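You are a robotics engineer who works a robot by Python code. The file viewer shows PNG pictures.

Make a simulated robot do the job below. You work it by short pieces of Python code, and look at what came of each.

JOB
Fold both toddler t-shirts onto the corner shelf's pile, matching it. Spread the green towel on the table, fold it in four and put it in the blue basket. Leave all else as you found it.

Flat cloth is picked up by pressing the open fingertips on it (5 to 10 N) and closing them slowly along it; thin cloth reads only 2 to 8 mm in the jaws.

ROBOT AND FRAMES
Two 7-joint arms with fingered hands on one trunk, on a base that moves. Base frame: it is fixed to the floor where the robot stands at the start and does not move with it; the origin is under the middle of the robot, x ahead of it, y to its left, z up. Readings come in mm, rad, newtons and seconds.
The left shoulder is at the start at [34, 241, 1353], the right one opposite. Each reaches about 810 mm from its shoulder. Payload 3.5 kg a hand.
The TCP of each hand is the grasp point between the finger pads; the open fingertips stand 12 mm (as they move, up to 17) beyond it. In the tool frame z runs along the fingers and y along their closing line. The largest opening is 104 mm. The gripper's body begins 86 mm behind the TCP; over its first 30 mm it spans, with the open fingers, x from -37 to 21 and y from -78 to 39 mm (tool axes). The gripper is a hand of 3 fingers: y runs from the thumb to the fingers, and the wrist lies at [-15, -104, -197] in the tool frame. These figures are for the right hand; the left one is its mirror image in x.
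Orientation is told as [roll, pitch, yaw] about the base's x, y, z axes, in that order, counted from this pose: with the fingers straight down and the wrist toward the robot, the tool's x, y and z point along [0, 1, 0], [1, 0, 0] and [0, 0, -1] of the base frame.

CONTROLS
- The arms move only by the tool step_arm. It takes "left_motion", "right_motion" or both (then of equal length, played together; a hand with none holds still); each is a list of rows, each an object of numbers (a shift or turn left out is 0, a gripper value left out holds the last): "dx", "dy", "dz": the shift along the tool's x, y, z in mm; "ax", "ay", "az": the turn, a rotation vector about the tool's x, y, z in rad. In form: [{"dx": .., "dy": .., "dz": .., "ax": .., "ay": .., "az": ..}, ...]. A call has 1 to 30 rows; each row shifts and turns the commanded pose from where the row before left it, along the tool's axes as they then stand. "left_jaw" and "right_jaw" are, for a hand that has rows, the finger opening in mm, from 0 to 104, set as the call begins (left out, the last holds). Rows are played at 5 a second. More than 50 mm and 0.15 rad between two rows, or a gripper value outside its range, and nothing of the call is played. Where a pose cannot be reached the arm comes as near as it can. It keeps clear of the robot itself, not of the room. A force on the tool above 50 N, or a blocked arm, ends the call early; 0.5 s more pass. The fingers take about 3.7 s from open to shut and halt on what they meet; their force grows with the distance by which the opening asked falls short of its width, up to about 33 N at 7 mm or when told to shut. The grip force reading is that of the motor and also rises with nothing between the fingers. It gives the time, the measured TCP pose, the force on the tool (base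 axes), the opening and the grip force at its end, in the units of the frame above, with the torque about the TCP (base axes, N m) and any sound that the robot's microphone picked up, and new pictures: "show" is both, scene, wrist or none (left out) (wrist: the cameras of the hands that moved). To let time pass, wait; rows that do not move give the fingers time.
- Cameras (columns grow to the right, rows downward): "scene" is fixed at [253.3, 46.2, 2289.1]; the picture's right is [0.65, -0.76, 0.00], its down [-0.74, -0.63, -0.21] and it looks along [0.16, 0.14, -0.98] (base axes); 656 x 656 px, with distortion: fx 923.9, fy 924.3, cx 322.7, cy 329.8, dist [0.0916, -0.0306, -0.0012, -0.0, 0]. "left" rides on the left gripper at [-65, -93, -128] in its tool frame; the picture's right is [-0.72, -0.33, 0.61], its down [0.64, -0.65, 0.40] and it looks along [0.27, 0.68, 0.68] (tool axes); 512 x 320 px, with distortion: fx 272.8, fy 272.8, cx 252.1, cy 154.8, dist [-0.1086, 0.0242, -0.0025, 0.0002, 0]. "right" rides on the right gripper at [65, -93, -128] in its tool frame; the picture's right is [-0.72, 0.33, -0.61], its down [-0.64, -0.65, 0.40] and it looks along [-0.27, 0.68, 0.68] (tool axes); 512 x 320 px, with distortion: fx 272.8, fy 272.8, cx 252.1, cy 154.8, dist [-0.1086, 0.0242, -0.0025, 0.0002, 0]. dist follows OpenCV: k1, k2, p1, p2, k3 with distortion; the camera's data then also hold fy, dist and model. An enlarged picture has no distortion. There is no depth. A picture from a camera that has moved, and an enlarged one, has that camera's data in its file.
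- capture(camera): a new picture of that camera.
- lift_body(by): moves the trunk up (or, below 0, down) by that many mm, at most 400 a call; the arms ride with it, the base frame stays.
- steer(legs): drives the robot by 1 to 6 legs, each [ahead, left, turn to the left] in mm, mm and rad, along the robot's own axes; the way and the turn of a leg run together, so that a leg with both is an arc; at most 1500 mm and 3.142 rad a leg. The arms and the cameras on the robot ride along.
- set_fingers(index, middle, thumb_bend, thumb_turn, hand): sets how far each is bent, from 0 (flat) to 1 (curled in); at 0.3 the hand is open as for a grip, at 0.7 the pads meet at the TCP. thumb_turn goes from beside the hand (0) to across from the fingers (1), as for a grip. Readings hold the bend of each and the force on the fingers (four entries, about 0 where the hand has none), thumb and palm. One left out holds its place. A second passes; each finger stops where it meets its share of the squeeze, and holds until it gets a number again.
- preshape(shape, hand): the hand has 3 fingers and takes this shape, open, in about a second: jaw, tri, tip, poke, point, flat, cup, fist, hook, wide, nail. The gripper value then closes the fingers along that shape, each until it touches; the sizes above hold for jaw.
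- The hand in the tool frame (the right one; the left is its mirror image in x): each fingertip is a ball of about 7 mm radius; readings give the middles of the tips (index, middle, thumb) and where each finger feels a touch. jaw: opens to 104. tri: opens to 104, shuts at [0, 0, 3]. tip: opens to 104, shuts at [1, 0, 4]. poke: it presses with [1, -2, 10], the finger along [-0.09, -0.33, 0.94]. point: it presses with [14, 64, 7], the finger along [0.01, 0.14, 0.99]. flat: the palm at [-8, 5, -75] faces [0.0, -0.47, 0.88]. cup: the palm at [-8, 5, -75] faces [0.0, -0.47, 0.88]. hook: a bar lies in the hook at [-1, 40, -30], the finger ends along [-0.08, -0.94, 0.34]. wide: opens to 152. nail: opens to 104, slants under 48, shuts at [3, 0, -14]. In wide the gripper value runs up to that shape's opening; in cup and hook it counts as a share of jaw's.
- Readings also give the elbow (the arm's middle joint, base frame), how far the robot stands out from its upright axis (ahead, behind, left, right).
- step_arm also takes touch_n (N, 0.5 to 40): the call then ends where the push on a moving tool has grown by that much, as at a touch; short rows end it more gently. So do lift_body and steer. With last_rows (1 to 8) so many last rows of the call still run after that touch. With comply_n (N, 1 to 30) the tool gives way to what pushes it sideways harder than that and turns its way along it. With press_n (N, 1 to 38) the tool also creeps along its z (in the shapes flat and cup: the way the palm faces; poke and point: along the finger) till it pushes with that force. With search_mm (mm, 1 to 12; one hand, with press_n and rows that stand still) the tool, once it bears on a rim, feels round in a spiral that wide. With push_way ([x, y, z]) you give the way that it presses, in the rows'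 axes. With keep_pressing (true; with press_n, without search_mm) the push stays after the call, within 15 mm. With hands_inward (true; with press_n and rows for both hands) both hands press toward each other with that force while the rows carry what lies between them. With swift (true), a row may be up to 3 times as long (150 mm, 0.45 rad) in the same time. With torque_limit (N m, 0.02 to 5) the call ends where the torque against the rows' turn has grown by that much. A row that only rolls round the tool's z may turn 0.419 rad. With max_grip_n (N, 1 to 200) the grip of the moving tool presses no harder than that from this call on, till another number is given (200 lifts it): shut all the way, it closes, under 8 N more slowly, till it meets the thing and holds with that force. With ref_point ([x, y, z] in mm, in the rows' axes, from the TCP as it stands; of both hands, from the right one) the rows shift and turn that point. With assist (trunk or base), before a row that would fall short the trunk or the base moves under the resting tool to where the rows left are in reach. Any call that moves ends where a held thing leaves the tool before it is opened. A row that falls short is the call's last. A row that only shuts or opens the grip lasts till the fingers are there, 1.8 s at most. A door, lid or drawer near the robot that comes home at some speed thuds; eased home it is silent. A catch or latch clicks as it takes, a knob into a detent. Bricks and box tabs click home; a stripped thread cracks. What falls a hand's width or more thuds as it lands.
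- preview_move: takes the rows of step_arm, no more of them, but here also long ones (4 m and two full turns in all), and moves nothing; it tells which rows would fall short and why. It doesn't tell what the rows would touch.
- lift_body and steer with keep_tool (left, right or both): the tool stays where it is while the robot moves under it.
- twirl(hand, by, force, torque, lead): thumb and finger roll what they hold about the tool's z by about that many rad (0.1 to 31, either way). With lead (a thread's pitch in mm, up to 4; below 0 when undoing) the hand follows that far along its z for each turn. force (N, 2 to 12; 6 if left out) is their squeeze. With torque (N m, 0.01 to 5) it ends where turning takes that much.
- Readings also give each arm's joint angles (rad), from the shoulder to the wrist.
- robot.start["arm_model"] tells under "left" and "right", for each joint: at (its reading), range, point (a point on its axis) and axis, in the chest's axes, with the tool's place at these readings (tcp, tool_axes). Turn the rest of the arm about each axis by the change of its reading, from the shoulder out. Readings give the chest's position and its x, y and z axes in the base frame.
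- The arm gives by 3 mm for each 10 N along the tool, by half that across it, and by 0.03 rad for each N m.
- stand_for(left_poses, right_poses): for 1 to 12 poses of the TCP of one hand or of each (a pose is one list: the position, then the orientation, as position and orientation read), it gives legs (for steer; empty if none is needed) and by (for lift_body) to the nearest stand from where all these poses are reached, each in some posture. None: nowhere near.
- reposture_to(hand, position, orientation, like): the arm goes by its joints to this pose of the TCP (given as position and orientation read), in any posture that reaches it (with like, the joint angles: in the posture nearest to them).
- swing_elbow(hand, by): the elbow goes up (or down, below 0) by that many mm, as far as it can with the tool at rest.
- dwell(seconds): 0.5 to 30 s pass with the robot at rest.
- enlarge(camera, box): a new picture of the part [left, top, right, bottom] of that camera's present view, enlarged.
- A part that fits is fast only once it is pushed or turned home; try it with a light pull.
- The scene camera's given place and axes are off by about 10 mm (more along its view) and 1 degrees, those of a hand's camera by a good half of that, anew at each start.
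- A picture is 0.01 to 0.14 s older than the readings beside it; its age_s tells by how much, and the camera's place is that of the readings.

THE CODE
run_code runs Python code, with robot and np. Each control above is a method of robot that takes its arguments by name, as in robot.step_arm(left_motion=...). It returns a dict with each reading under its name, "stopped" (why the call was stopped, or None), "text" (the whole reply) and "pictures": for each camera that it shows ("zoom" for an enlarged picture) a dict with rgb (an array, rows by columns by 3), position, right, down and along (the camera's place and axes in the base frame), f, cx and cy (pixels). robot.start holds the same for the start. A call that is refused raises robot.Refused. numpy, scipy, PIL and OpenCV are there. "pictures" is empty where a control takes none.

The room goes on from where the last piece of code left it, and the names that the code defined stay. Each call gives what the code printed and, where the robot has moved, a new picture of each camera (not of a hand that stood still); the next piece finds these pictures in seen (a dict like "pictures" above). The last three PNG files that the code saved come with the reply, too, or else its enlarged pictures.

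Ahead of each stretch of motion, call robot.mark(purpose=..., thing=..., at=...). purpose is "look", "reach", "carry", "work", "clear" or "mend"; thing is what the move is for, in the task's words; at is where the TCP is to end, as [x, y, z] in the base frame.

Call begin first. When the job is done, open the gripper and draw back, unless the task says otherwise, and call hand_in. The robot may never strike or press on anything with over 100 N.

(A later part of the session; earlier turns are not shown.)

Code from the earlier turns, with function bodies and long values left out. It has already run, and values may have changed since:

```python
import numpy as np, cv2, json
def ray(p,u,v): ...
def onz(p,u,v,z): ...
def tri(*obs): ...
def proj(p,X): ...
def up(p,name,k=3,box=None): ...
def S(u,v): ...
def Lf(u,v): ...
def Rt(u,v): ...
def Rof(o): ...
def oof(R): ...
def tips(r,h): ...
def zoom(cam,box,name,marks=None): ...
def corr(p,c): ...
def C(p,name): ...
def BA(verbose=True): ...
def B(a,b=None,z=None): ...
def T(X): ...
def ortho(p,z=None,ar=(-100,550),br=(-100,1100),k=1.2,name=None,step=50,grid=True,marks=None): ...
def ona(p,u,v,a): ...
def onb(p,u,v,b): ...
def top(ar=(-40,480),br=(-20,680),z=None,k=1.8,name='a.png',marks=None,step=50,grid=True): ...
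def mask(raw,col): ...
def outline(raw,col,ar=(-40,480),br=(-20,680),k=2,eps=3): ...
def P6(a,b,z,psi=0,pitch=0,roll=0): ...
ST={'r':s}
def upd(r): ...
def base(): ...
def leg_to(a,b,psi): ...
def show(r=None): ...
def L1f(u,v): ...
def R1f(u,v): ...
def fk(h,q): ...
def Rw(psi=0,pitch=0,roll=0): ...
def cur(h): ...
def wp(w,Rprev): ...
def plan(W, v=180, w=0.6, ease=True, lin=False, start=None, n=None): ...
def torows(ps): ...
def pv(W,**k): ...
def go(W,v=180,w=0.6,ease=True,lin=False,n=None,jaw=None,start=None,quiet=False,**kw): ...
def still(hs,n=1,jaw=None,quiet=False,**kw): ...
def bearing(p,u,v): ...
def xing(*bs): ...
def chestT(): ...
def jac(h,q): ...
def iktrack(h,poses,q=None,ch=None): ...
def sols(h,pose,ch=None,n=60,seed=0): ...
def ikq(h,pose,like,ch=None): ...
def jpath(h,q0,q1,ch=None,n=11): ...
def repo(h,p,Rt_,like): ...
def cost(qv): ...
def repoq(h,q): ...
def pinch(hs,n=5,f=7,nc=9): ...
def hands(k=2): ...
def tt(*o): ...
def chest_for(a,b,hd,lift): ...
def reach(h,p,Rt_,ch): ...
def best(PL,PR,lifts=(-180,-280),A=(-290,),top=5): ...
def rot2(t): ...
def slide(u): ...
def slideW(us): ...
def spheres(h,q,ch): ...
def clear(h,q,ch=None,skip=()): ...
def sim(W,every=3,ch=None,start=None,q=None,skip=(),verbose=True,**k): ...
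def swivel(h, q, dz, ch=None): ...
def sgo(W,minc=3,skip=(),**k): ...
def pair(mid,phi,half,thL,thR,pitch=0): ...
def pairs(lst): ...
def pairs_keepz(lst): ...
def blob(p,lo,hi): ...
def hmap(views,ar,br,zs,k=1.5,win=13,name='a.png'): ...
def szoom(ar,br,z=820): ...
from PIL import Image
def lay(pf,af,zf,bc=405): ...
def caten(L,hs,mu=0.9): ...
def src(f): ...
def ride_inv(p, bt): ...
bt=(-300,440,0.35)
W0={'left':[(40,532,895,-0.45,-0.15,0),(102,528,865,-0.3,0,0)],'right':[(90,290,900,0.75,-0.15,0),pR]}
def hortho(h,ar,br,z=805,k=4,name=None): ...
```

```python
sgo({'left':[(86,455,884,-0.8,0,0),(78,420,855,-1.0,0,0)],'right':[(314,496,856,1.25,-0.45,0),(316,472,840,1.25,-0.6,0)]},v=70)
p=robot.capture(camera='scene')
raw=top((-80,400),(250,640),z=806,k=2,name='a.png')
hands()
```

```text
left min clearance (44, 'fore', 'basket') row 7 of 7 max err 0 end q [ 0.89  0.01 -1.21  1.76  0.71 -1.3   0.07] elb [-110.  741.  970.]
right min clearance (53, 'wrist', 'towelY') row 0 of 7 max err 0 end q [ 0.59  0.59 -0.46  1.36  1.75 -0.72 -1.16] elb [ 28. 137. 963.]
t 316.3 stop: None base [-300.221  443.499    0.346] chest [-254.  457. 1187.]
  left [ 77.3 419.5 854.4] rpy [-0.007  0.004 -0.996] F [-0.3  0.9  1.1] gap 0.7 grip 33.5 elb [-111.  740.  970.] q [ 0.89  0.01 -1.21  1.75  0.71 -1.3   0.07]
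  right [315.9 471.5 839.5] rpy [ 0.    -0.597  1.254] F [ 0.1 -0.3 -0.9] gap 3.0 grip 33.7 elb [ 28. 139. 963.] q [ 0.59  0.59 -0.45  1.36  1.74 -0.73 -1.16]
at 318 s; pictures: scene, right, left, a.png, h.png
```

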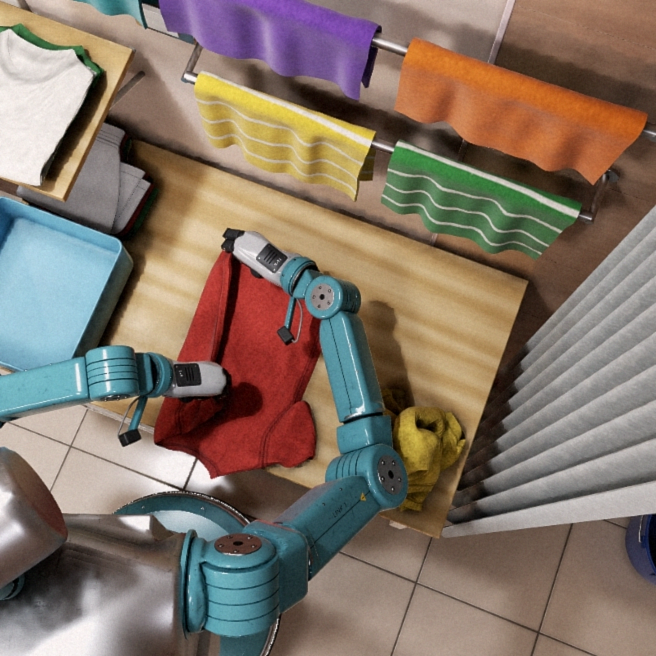

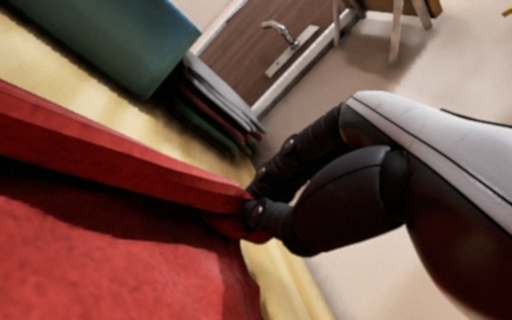

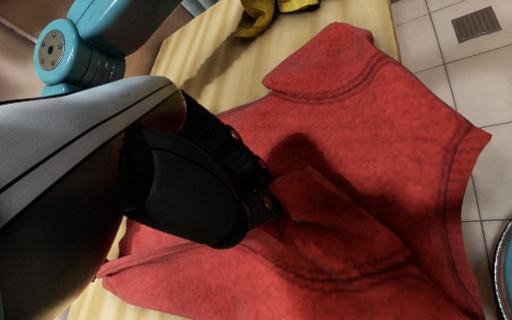

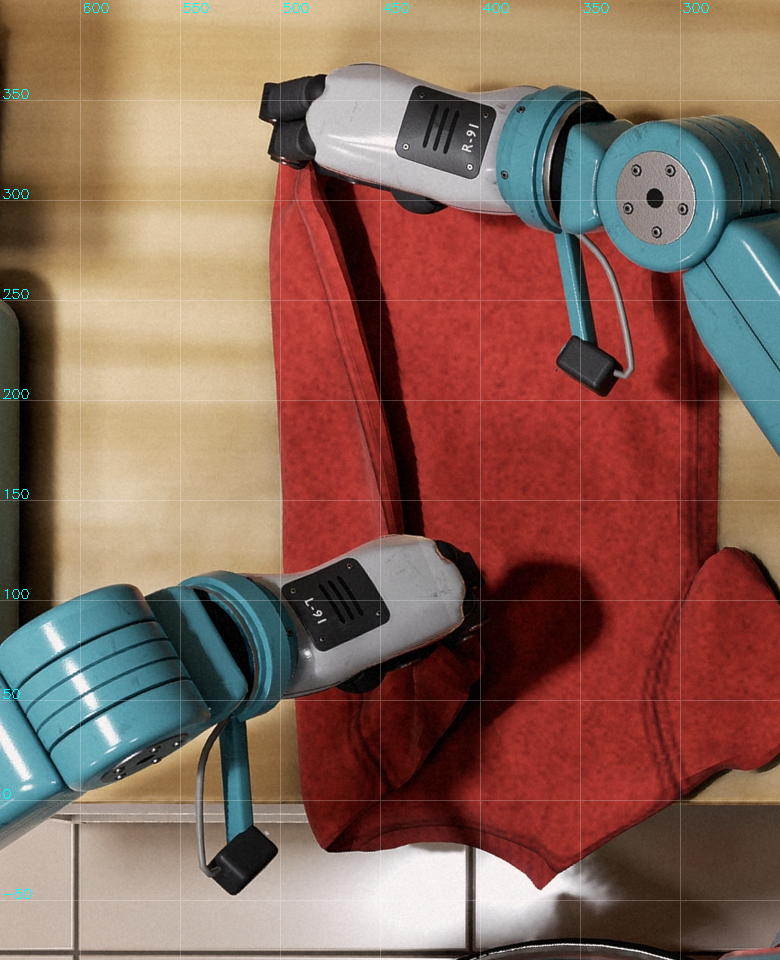

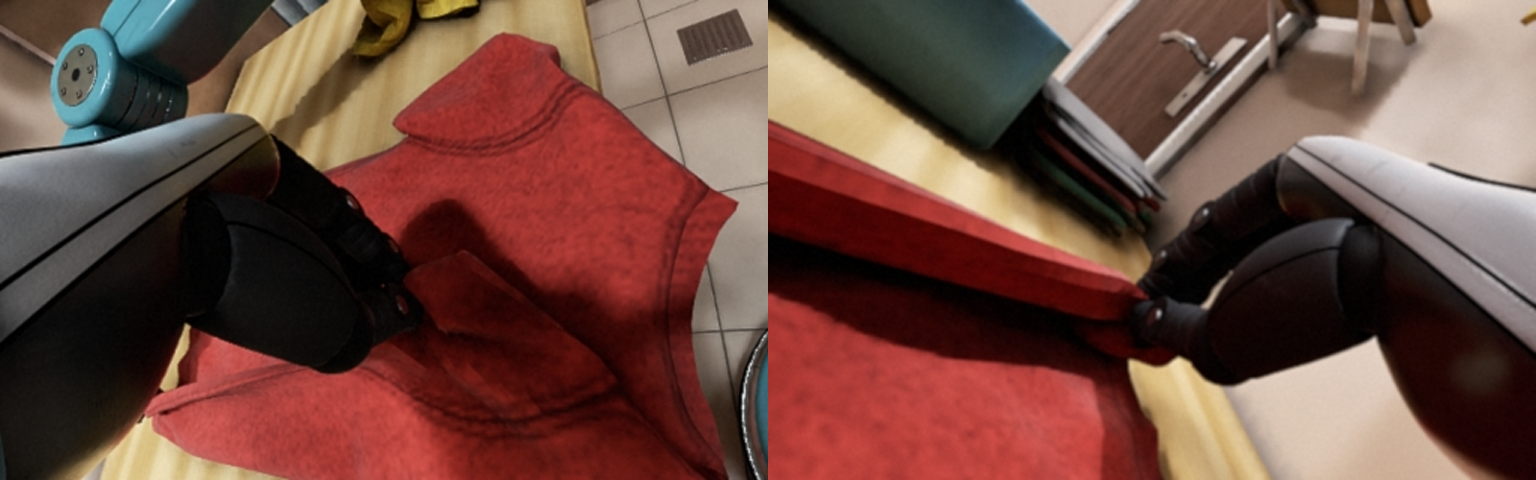

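```python
sgo({'left':[(77,411,826,-1.05,0,0)],'right':[(316,455,824,1.25,-0.68,0)]},v=50,quiet=True)
robot.mark(purpose='clear',thing='red t-shirt',at=list(B(85,400,880)))
still(['left','right'],n=3,jaw=30,quiet=True)
sgo({'left':[(77,405,850,-1.05,0,0),(90,400,890,-1.05,0,0)],'right':[(312,435,842,1.25,-0.62,0),(280,380,890,1.1,-0.3,0)]},v=120)
p=robot.capture(camera='scene')
raw=top((-80,400),(200,600),z=806,k=2,name='a.png')
hands()
```

```text
left min clearance (34, 'fore', 'basket') row 4 of 4 max err 0 end q [ 0.86  0.   -1.25  1.68  0.72 -1.22 -0.01] elb [-116.  735.  964.]
right min clearance (43, 'cam', 'table') row 4 of 4 max err 0 end q [ 0.52  0.54 -0.34  1.28  1.89 -0.78 -1.39] elb [ 12. 142. 949.]
left min clearance (34, 'fore', 'basket') row 0 of 6 max err 0 end q [ 0.97 -0.08 -1.18  1.69  0.78 -1.35  0.04] elb [-88. 721. 990.]
right min clearance (21, 'elbow', 'curtain') row 6 of 6 max err 0 end q [ 0.57  1.01 -0.54  1.83  1.36 -0.75 -0.36] elb [  20.   38. 1037.]
t 325.6 stop: None base [-300.221  443.499    0.346] chest [-254.  457. 1188.]
  left [ 90.3 400.  889.5] rpy [ 0.005 -0.002 -1.054] F [-1.8  0.6 -0.8] gap 31.0 grip 0.0 elb [ -71.  741. 1019.] q [ 1.1  -0.03 -1.31  1.69  0.87 -1.23  0.14]
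  right [280.1 380.2 889.9] rpy [-0.004 -0.297  1.096] F [ 0.9 -0.  -1. ] gap 30.2 grip 0.1 elb [  21.   38. 1038.] q [ 0.57  1.01 -0.54  1.84  1.35 -0.75 -0.35]
at 326 s; pictures: scene, right, left, a.png, h.png
```

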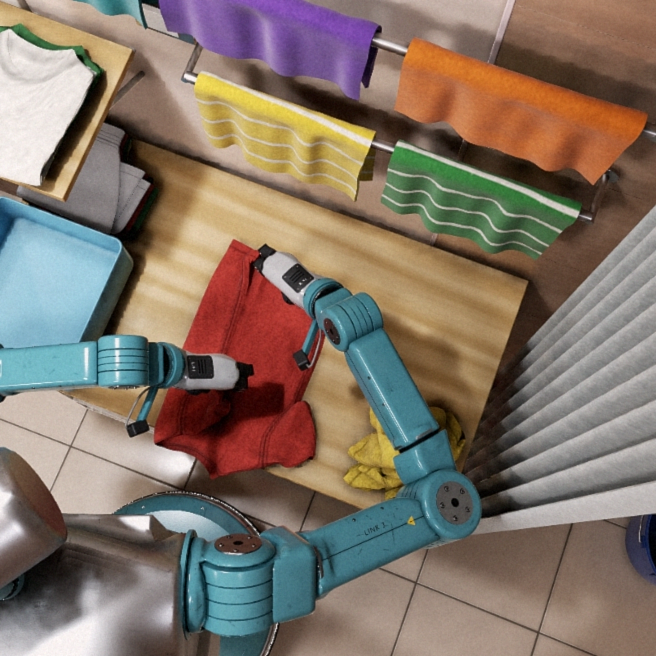

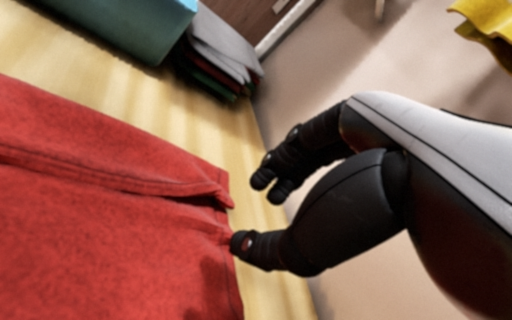

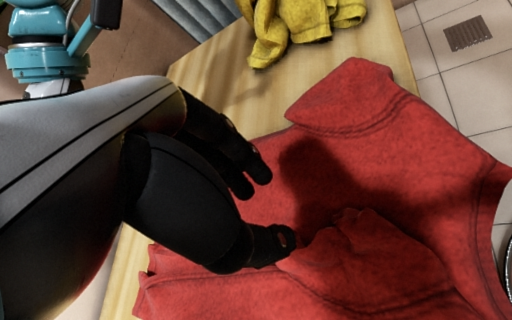

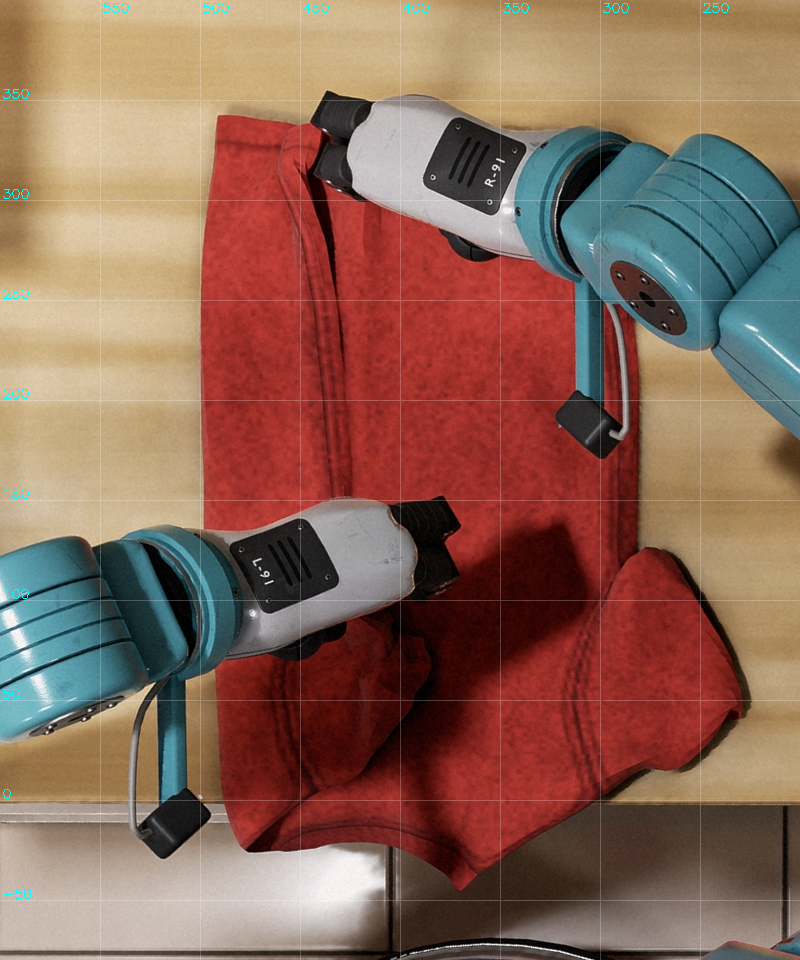

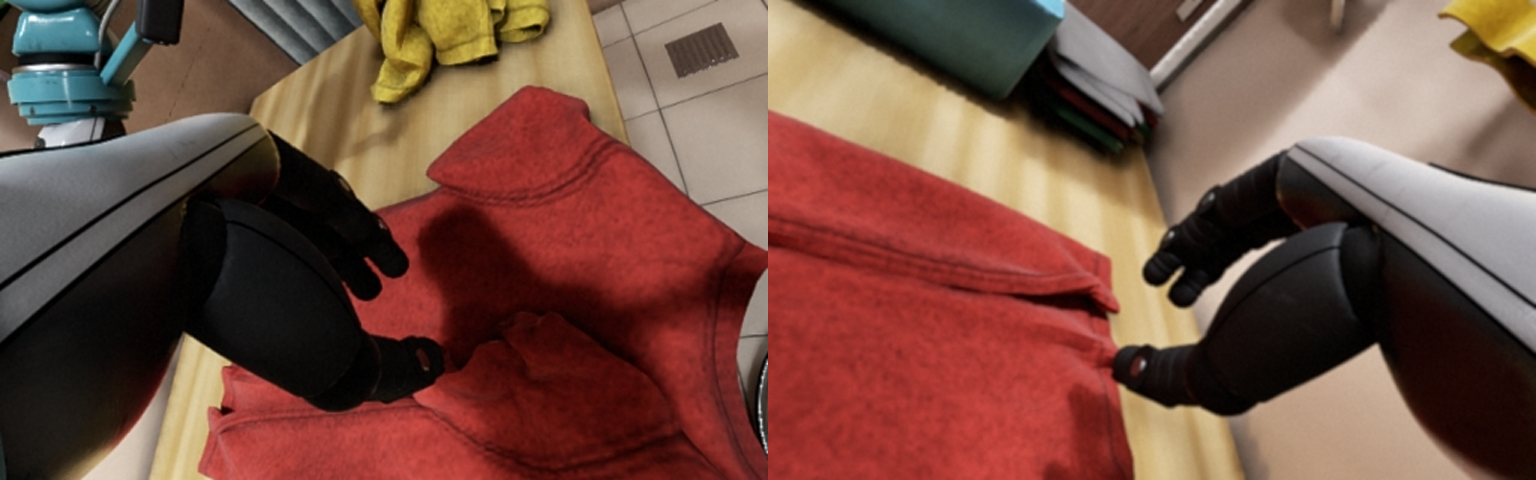

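```python
def simsteer(bt,lift=None,n=8,hs=('left','right')):
    b0=base(); lift=(chestT()[0][2]-1354) if lift is None else lift
    q={h:np.array(ST['r'][h+'_joint angles']) for h in hs}; 
    for h in hs:
        m=(999,)
        for u in np.linspace(0,1,n)[1:]:
            ch=chest_for(*(b0+(np.array(bt)-b0)*u),lift)
            x=iktrack(h,[cur(h)]*3,q[h],ch)[-1]; q[h]=x[0]; c=clear(h,q[h],ch); m=min(m,c,key=lambda y:y[0])
        print(h,'min',m,'elb',x[1].round(),'err',round(x[2]),'q',q[h].round(2))
    return q,ch
bt=(-300,415,-0.25)
q0,ch=simsteer(bt)
W0={'left':[(150,450,900,-1.0,0,0),(260,420,895,-1.05,0,0),(305,322,865,-1.1,0,0)],'right':[(230,310,900,1.0,-0.2,0),(110,260,895,0.9,-0.1,0),(65,258,865,0.8,0,0)]}
res=sim(W0,every=4,ch=ch,q=q0)
q1={h:res[h][0][-1][0] for h in res}
st={'left':(np.array([305,322,812.]),Rw(-1.1,0,0)),'right':(np.array([65,258,812.]),Rw(0.8,0,0))}
W1={'right':[(66,285,870,0.8,0,0),(68,350,895,0.8,0,0),(70,410,826,0.8,0,0)],'left':[(308,325,840,-1.1,-0.1,0),(312,350,855,-1.1,-0.3,0),(314,378,824,-1.1,-0.5,0)]}
sim(W1,every=3,ch=ch,start=st,q=q1);
```

```text
left min (40, 'elbow', 'basket') elb [  42.  769. 1019.] err 0 q [ 0.89  0.75 -1.08  2.36  0.71 -1.32  0.57]
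right min (32, 'elbow', 'curtain') elb [ -33.  116. 1029.] err 0 q [ 1.12  0.02 -0.92  1.04  1.32 -0.95 -0.75]
left min clearance (25, 'fore', 'shelf') row 7 of 11 max err 0 end q [ 1.19  0.35 -1.07  1.26  1.07 -1.03 -0.11] elb [ 101.  644. 1049.]
   0 [ 90. 400. 890.] elb [  42.  769. 1019.] q [ 0.89  0.75 -1.08  2.36  0.71 -1.32  0.57] err 0 0.0 (53, 'elbow', 'basket')
   4 [174. 448. 900.] elb [  40.  806. 1054.] q [ 0.95  0.9  -0.98  2.16  0.96 -1.15  0.34] err 0 0.0 (70, 'fore', 'shelf')
   8 [275. 404. 891.] elb [  83.  733. 1052.] q [ 1.11  0.65 -1.02  1.64  1.1  -1.1   0.01] err 0 0.0 (28, 'fore', 'shelf')
   11 [305. 322. 865.] elb [ 101.  644. 1049.] q [ 1.19  0.35 -1.07  1.26  1.07 -1.03 -0.11] err 0 0.0 (39, 'wrist', 'towelY')
right min clearance (56, 'fore', 'curtain') row 5 of 11 max err 0 end q [ 0.79  0.65 -0.98  2.19  0.84 -1.25  0.17] elb [-169.  -36.  991.]
   0 [280. 380. 890.] elb [ -33.  116. 1029.] q [ 1.12  0.02 -0.92  1.04  1.32 -0.95 -0.75] err 0 0.0 (92, 'wrist', 'towelY')
   4 [206. 295. 900.] elb [ -85.   21. 1012.] q [ 1.02  0.37 -0.94  1.61  1.16 -1.08 -0.33] err 0 0.0 (60, 'fore', 'curtain')
   8 [ 94. 259. 891.] elb [-155.  -37. 1002.] q [ 0.85  0.64 -0.94  2.12  0.98 -1.19  0.03] err 0 0.0 (84, 'fore', 'curtain')
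   11 [ 65. 258. 865.] elb [-169.  -36.  991.] q [ 0.79  0.65 -0.98  2.19  0.84 -1.25  0.17] err 0 0.0 (104, 'fore', 'curtain')
right min clearance (78, 'hand', 'table') row 0 of 8 max err 0 end q [ 0.79  0.2  -1.23  1.95  0.49 -1.31  0.36] elb [-115.   84.  950.]
   0 [ 65. 258. 812.] elb [-187.  -30.  976.] q [ 0.7   0.65 -1.03  2.09  0.75 -1.12  0.1 ] err 0 0.0 (78, 'hand', 'table')
   3 [ 66. 297. 878.] elb [-142.   -7.  982.] q [ 0.83  0.52 -1.02  2.19  0.77 -1.35  0.25] err 0 0.0 (107, 'fore', 'curtain')
   6 [ 69. 381. 878.] elb [-103.   62.  968.] q [ 0.86  0.26 -1.14  2.09  0.61 -1.43  0.37] err 0 0.0 (114, 'elbow', 'curtain')
   8 [ 70. 410. 826.] elb [-115.   84.  950.] q [ 0.79  0.2  -1.23  1.95  0.49 -1.31  0.36] err 0 0.0 (92, 'hand', 'table')
left min clearance (10, 'fore', 'basket') row 8 of 8 max err 0 end q [ 0.8   0.6  -0.89  1.39  1.53 -0.44 -0.74] elb [ 37. 735. 989.]
   0 [305. 322. 812.] elb [  91.  635. 1029.] q [ 1.12  0.32 -1.09  1.15  1.06 -0.92 -0.19] err 0 0.0 (54, 'wrist', 'towelY')
   3 [309. 328. 845.] elb [  85.  670. 1026.] q [ 1.07  0.42 -1.03  1.32  1.08 -0.84 -0.18] err 0 0.0 (55, 'wrist', 'towelY')
   6 [313. 364. 848.] elb [  55.  726. 1006.] q [ 0.91  0.59 -0.94  1.45  1.26 -0.57 -0.4 ] err 0 0.0 (36, 'fore', 'basket')
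   8 [314. 378. 824.] elb [ 37. 735. 989.] q [ 0.8   0.6  -0.89  1.39  1.53 -0.44 -0.74] err 0 0.0 (10, 'fore', 'basket')
at 326 s; pictures: none, as the robot has not moved
```

```python
robot.mark(purpose='reach',thing='red t-shirt (right sleeve and hem corner)',at=list(B(305,322,865)))
upd(robot.steer(legs=[leg_to(*bt)],keep_tool='both'));show()
W0={'left':[(130,425,895,-1.0,0,0),(240,395,885,-1.05,0,0),(300,330,870,-1.1,0,0)],'right':[(225,290,900,1.0,-0.2,0),(105,250,895,0.9,-0.1,0),(62,255,868,0.8,0,0)]}
sgo(W0,v=170,left_jaw=26)
hortho('left',(200,380),(230,420))
hortho('right',(-20,170),(190,380),z=808)
hands()
```

```text
t 331.1 stop: None base [-303.932  411.663   -0.241] chest [-252.  399. 1187.]
  left [ 90.2 399.6 890.2] rpy [ 0.002 -0.004 -1.054] F [-0.3  0.7 -0.9] gap 31.0 grip 0.0 elb [  35.  770. 1019.] q [ 0.88  0.76 -1.07  2.35  0.73 -1.31  0.55]
  right [280.  380.1 889.6] rpy [ 0.002 -0.295  1.095] F [ 0.4 -0.3 -1.1] gap 30.2 grip 0.0 elb [ -34.  120. 1030.] q [ 1.12 -0.   -0.89  1.01  1.31 -0.96 -0.76]
left min clearance (44, 'wrist', 'towelY') row 11 of 11 max err 0 end q [ 1.18  0.38 -1.06  1.3   1.08 -1.05 -0.11] elb [  95.  651. 1049.]
right min clearance (52, 'fore', 'curtain') row 5 of 11 max err 0 end q [ 0.77  0.64 -0.95  2.2   0.84 -1.28  0.16] elb [-173.  -36.  987.]
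t 333.7 stop: None base [-303.899  411.758   -0.241] chest [-252.  399. 1187.]
  left [300.2 330.1 870.6] rpy [ 0.     0.003 -1.099] F [-0.6  1.5 -0.5] gap 27.8 grip 0.2 elb [  94.  649. 1047.] q [ 1.17  0.37 -1.04  1.3   1.07 -1.07 -0.12]
  right [ 61.8 255.2 867.9] rpy [-0.    -0.005  0.798] F [ 0.2 -0.2 -0.4] gap 30.2 grip 0.0 elb [-176.  -33.  982.] q [ 0.74  0.63 -0.92  2.2   0.83 -1.29  0.14]
at 334 s; pictures: scene, right, left, ol.png, or.png, h.png
```

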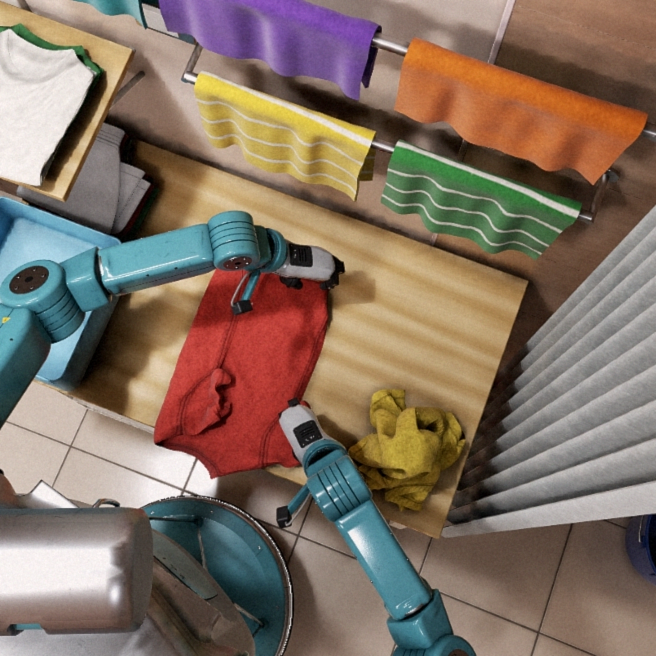

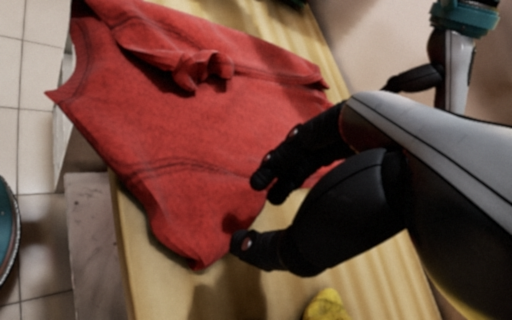

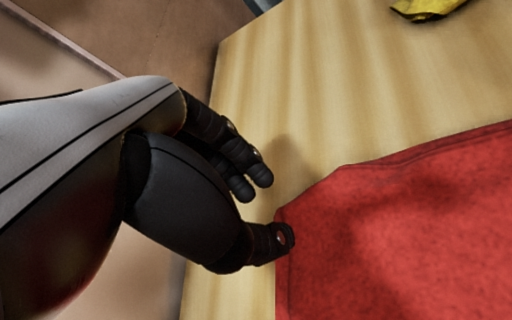

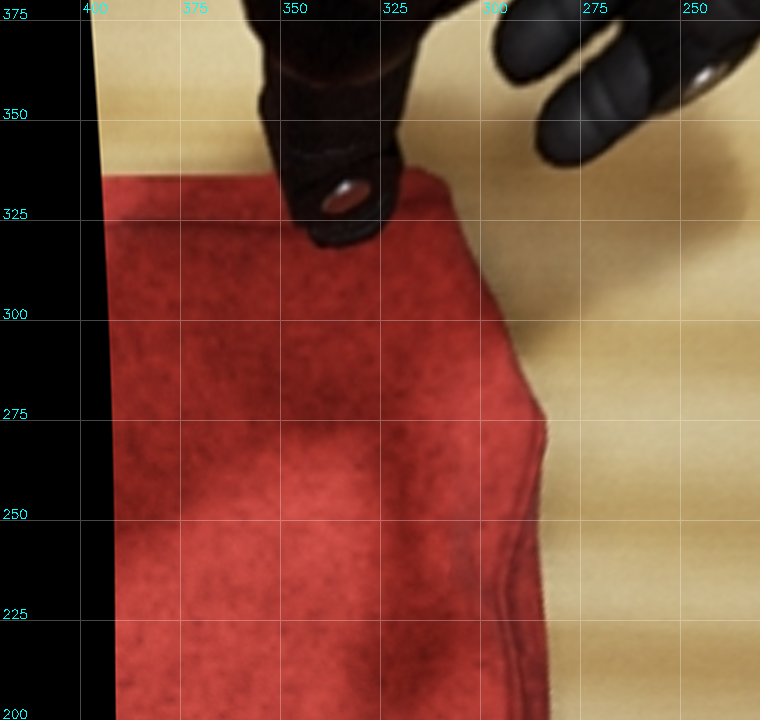

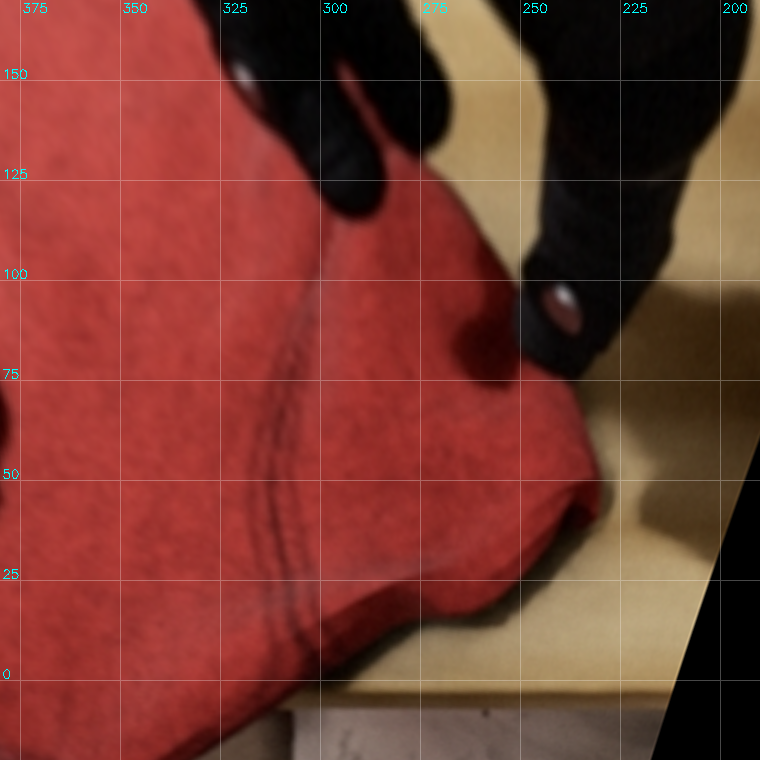

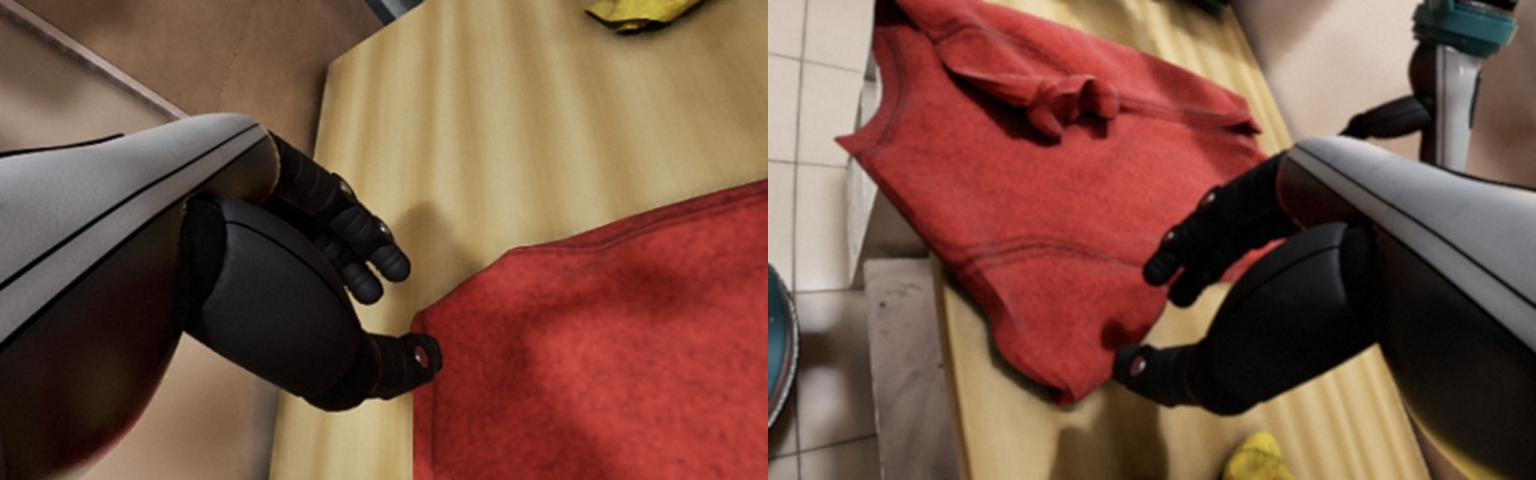

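```python
sgo({'left':[(292,302,821,-1.1,0,0)],'right':[(68,264,826,0.8,0,0)]},v=80,quiet=True,left_jaw=22)
pinch(['left','right'])
robot.mark(purpose='work',thing='red t-shirt (fold right side in)',at=list(B(68,392,826)))
sgo({'right':[(68,280,855,0.8,0,0),(66,325,880,0.8,0,0),(64,378,862,0.8,0,0)],'left':[(293,306,835,-1.1,-0.1,0),(296,328,852,-1.1,-0.25,0),(298,358,842,-1.1,-0.4,0)]},v=70)
p=robot.capture(camera='scene')
raw=top((-80,400),(200,600),z=810,k=2,name='a.png')
hands()
```

```text
left min clearance (44, 'wrist', 'towelY') row 0 of 5 max err 0 end q [ 1.12  0.27 -1.08  1.17  1.01 -0.96 -0.14] elb [  85.  622. 1028.]
right min clearance (92, 'hand', 'table') row 5 of 5 max err 0 end q [ 0.69  0.6  -0.97  2.1   0.75 -1.2   0.1 ] elb [-182.  -21.  968.]
pressed [(812.3, 7.3), (813.9, 7.9)]
t 340.4 stop: None base [-303.899  411.758   -0.241] chest [-253.  399. 1187.]
  left [291.3 302.  812.1] rpy [ 0.003  0.002 -1.098] F [-0.2  2.5  7.2] gap 0.0 grip 32.6 elb [  82.  618. 1024.] q [ 1.1   0.26 -1.07  1.15  1.   -0.94 -0.15]
  right [ 67.9 263.8 813.3] rpy [-0.     0.005  0.8  ] F [ 0.4 -1.6  7. ] gap 0.0 grip 33.0 elb [-186.  -19.  965.] q [ 0.67  0.59 -0.98  2.07  0.74 -1.17  0.08]
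left [[-6.6, 1.8, 3.2], [11.2, -2.5, 2.6], [1.0, -11.0, 2.0]]
right [[5.5, -0.8, 2.3], [-10.5, -1.4, 3.1], [0.4, -15.5, 3.0]]
right min clearance (79, 'hand', 'table') row 0 of 12 max err 0 end q [ 0.79  0.26 -1.11  2.07  0.56 -1.42  0.32] elb [-121.   65.  954.]
left min clearance (27, 'fore', 'basket') row 12 of 12 max err 0 end q [ 0.87  0.58 -0.92  1.47  1.21 -0.57 -0.38] elb [ 42. 723. 997.]
t 343.3 stop: None base [-303.932  411.663   -0.241] chest [-252.  399. 1187.]
  left [298.9 358.3 838.6] rpy [-0.005 -0.401 -1.103] F [-3.7  0.3  0.5] gap 0.0 grip 33.1 elb [ 42. 722. 995.] q [ 0.86  0.57 -0.91  1.46  1.23 -0.57 -0.41]
  right [ 64.  377.3 858.7] rpy [-0.002 -0.002  0.8  ] F [ 0.8  0.2 -1.1] gap 0.0 grip 33.5 elb [-123.   64.  951.] q [ 0.78  0.26 -1.11  2.07  0.55 -1.42  0.31]
at 343 s; pictures: scene, right, left, a.png, h.png
```

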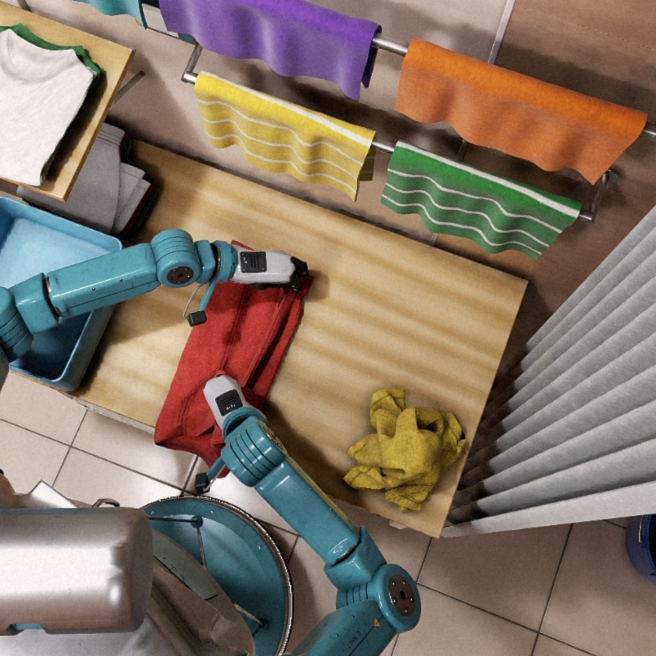

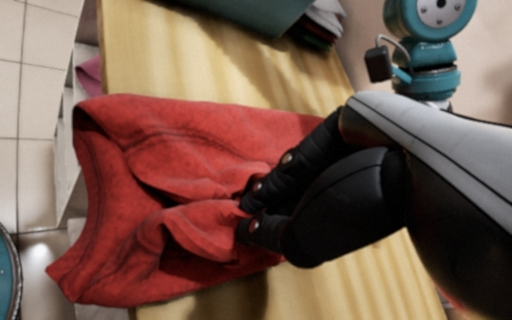

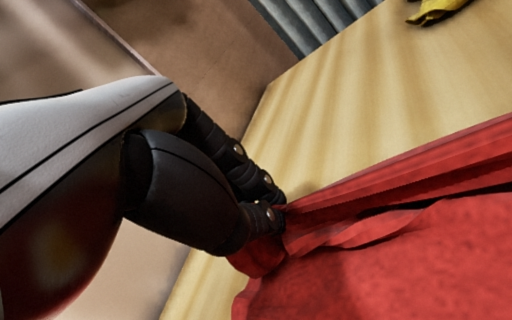

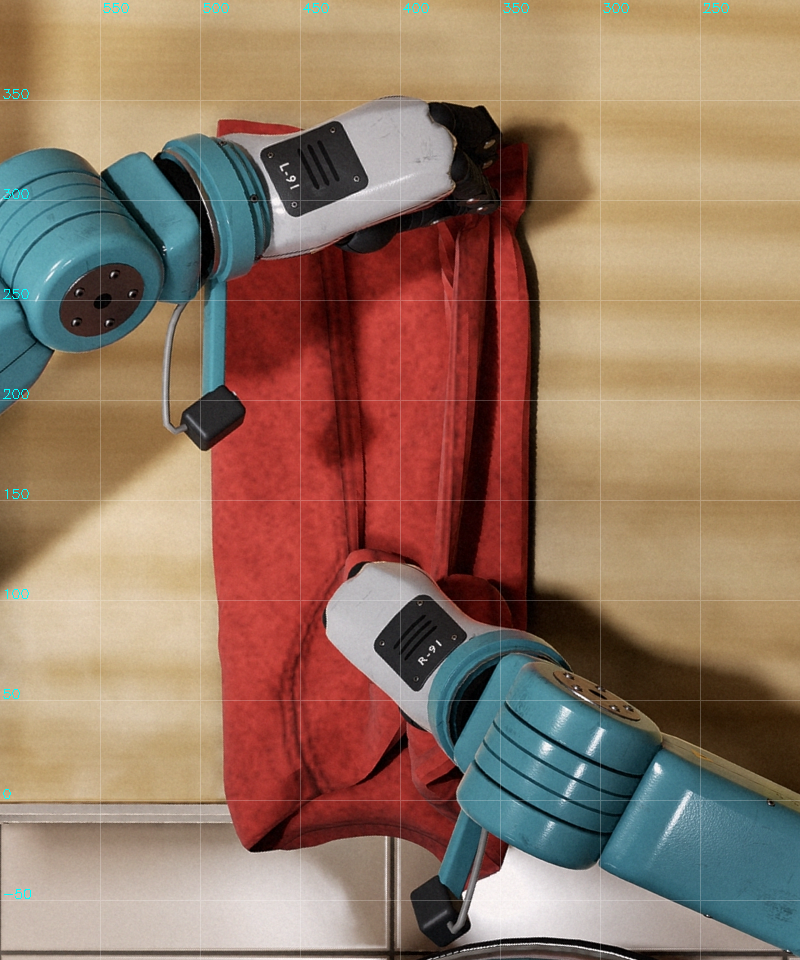

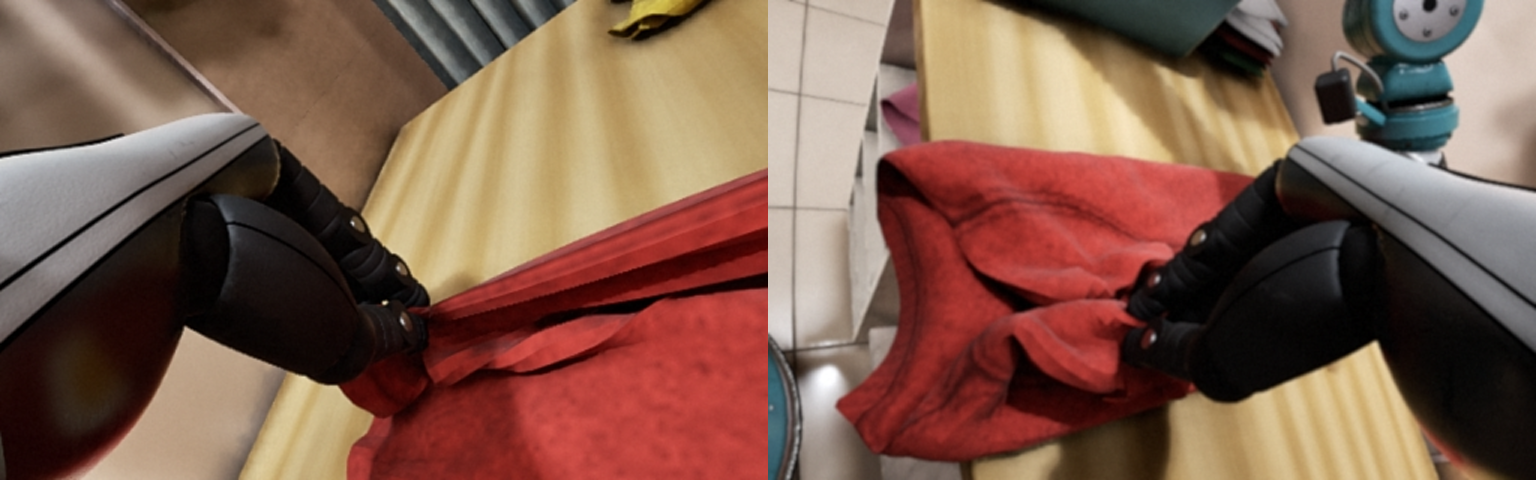

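```python
sgo({'right':[(64,391,845,0.8,0,0),(64,396,829,0.8,0,0)],'left':[(299,366,831,-1.1,-0.43,0),(299,370,822,-1.1,-0.45,0)]},v=40,quiet=True)
robot.mark(purpose='clear',thing='red t-shirt',at=list(B(20,330,900)))
still(['left','right'],n=3,jaw=26,quiet=True)
sgo({'right':[(64,398,855,0.8,0,0),(10,320,905,0.6,-0.2,0)],'left':[(297,385,845,-1.1,-0.4,0),(200,470,925,-0.8,-0.3,0)]},v=140)
p=robot.capture(camera='scene')
raw=top((-80,400),(200,600),z=810,k=2,name='a.png')
hands()
```

```text
right min clearance (95, 'hand', 'table') row 6 of 6 max err 0 end q [ 0.74  0.22 -1.16  1.99  0.48 -1.34  0.31] elb [-129.   78.  942.]
left min clearance (11, 'fore', 'basket') row 6 of 6 max err 0 end q [ 0.8   0.59 -0.89  1.44  1.35 -0.49 -0.56] elb [ 31. 730. 987.]
right min clearance (95, 'hand', 'table') row 0 of 8 max err 11 end q [ 0.59  0.5  -1.01  2.48  0.35 -1.41  0.5 ] elb [-193.    8.  941.]
left min clearance (12, 'fore', 'basket') row 0 of 8 max err 0 end q [ 0.59  1.   -0.66  2.28  0.68 -0.93  0.5 ] elb [ -22.  841. 1034.]
Traceback (most recent call last):
  File "code111", line 4, in <module>
    sgo({'right':[(64,398,855,0.8,0,0),(10,320,905,0.6,-0.2,0)],'left':[(297,385,845,-1.1,-0.4,0),(200,470,925,-0.8,-0.3,0)]},v=140)
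    ~~~^^^^^^^^^^^^^^^^^^^^^^^^^^^^^^^^^^^^^^^^^^^^^^^^^^^^^^^^^^^^^^^^^^^^^^^^^^^^^^^^^^^^^^^^^^^^^^^^^^^^^^^^^^^^^^^^^^^^^^^^^^^^^
  File "code39", line 6, in sgo
    if m<minc or max(x[2] for x in o)>6: raise RuntimeError('not run: %s clearance %s err %.0f'%(h,m,max(x[2] for x in o)))
                                         ^^^^^^^^^^^^^^^^^^^^^^^^^^^^^^^^^^^^^^^^^^^^^^^^^^^^^^^^^^^^^^^^^^^^^^^^^^^^^^^^^^
RuntimeError: not run: right clearance 109 err 11
at 347 s; pictures: scene, right, left
```

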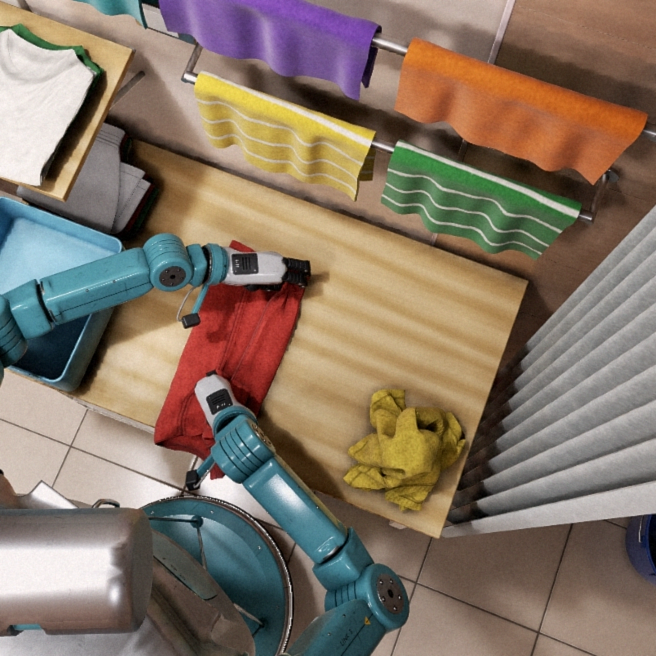

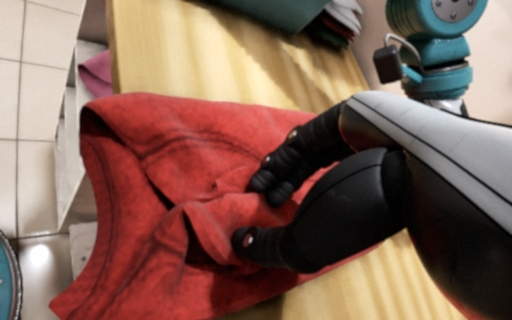

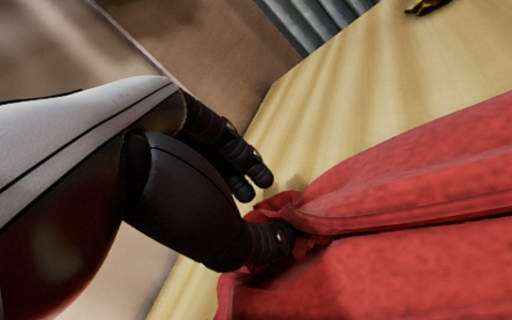

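```python
sgo({'right':[(64,398,858,0.8,0,0),(50,345,895,0.6,-0.15,0)],'left':[(297,385,845,-1.1,-0.4,0),(215,450,915,-0.85,-0.3,0)]},v=140)
p=robot.capture(camera='scene')
raw=top((-80,400),(200,600),z=810,k=2,name='a.png')
hands()
```

```text
right min clearance (95, 'hand', 'table') row 0 of 7 max err 0 end q [ 0.67  0.38 -1.04  2.33  0.37 -1.45  0.5 ] elb [-159.   36.  942.]
left min clearance (12, 'fore', 'basket') row 0 of 7 max err 0 end q [ 0.66  0.93 -0.72  2.17  0.72 -0.9   0.4 ] elb [  -8.  822. 1024.]
t 348.7 stop: None base [-303.899  411.758   -0.241] chest [-252.  399. 1187.]
  left [214.5 451.2 911.8] rpy [ 0.    -0.297 -0.846] F [-2.5  0.7 -0.4] gap 25.6 grip 0.0 elb [ -10.  820. 1018.] q [ 0.63  0.91 -0.69  2.18  0.72 -0.92  0.39]
  right [ 50.8 344.7 895.1] rpy [ 0.005 -0.141  0.606] F [ 0.5 -0.5 -1.3] gap 24.8 grip 0.1 elb [-159.   37.  942.] q [ 0.67  0.38 -1.03  2.33  0.39 -1.45  0.49]
at 349 s; pictures: scene, right, left, a.png, h.png
```

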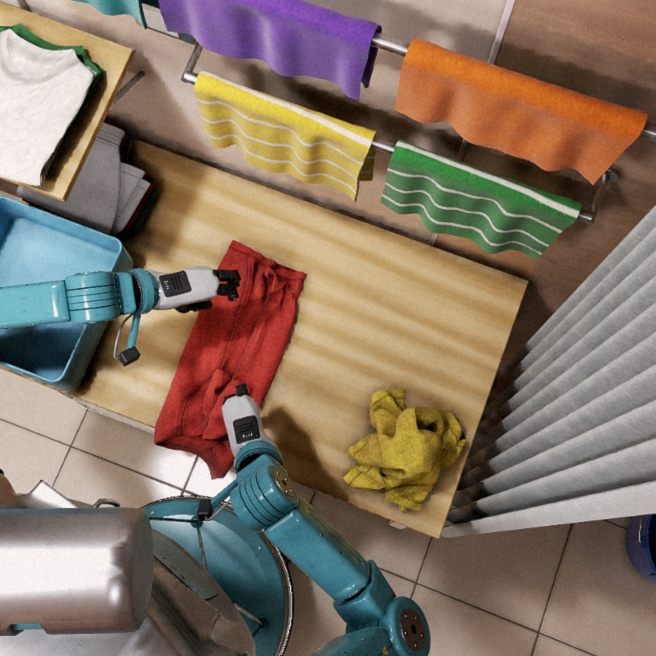

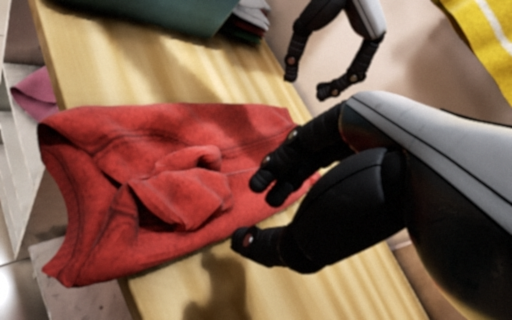

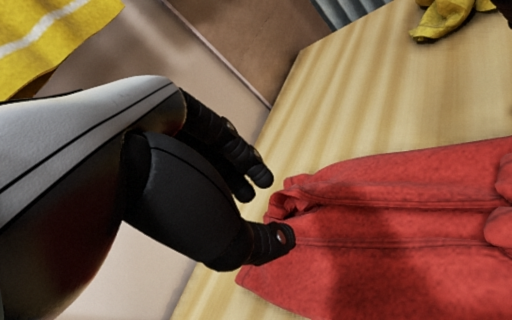

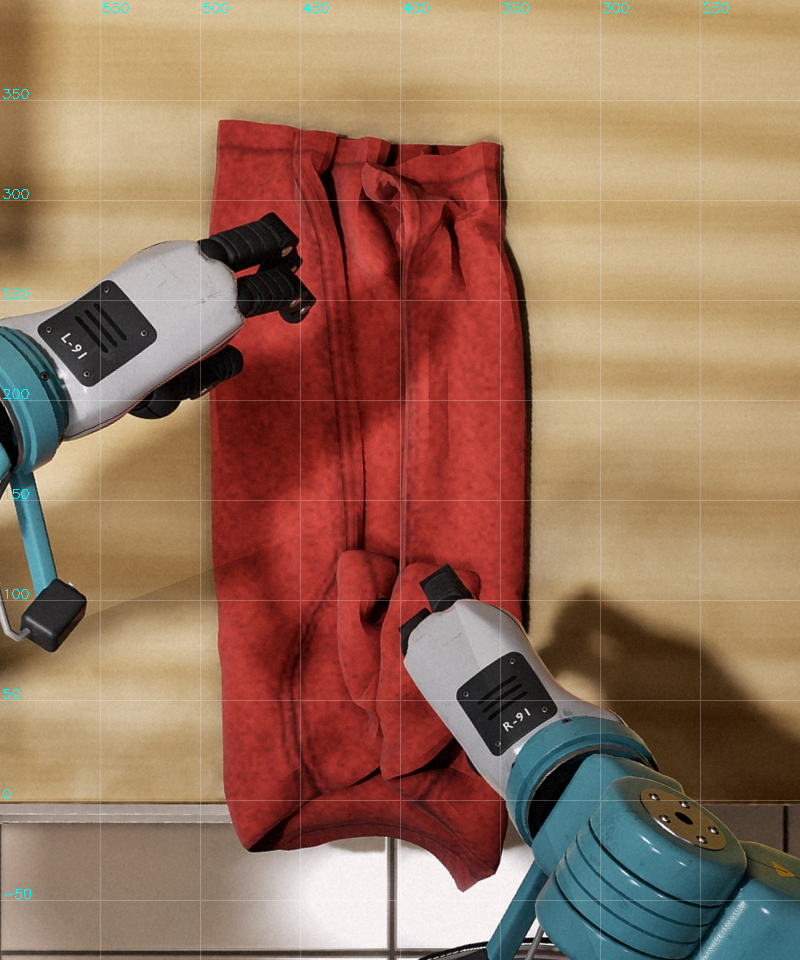

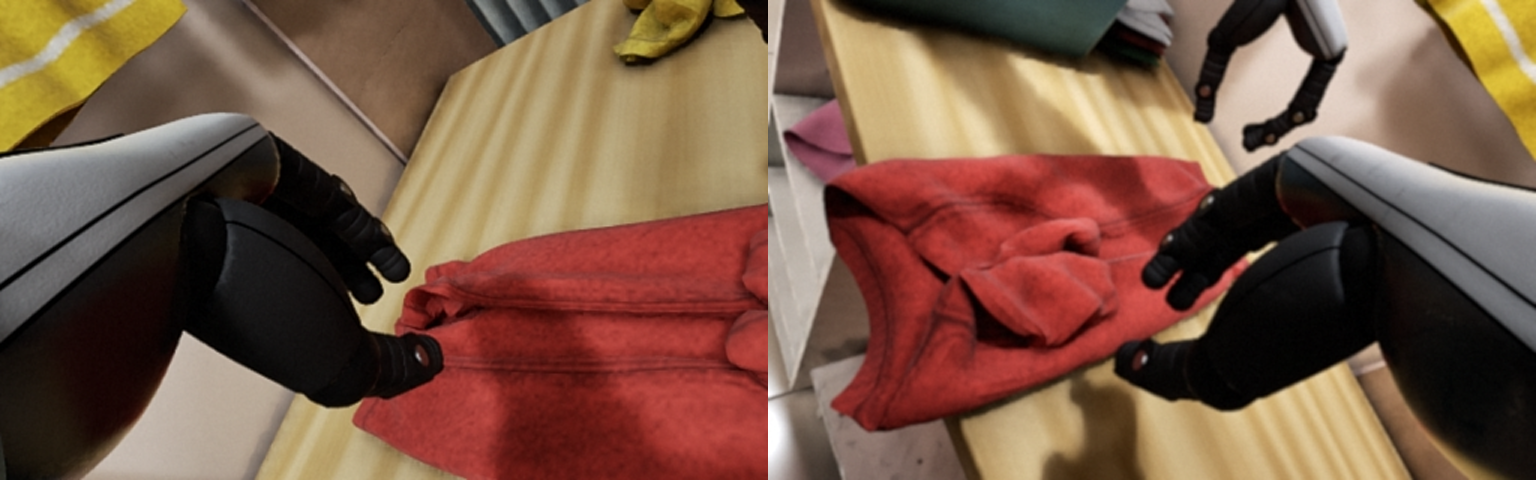

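```python
ps=robot.capture(camera='scene')['pictures']['scene'];pr=robot.capture(camera='right')['pictures']['right'];pl=robot.capture(camera='left')['pictures']['left']
print(tt((pr,'right',43,268),(ps,'scene',212,477)))
print(tt((pr,'right',38,125),(ps,'scene',155,443)))
hmap([C(ps,'scene'),C(pr,'right')],(-70,160),(310,520),np.arange(750,850,2.),k=2.5,name='a.png')
Image.fromarray(pr['rgb'][80:320,0:300]).resize((1200,960),Image.LANCZOS).save('z.png')
zoom('scene',[140,380,260,500],'z2.png')
```

```text
(array([-40., 376., 768.]), [0.3, 0.3])
(array([-23., 480., 794.]), [0.2, 0.2])
at 349 s; pictures: a.png, z.png, z2.png
```

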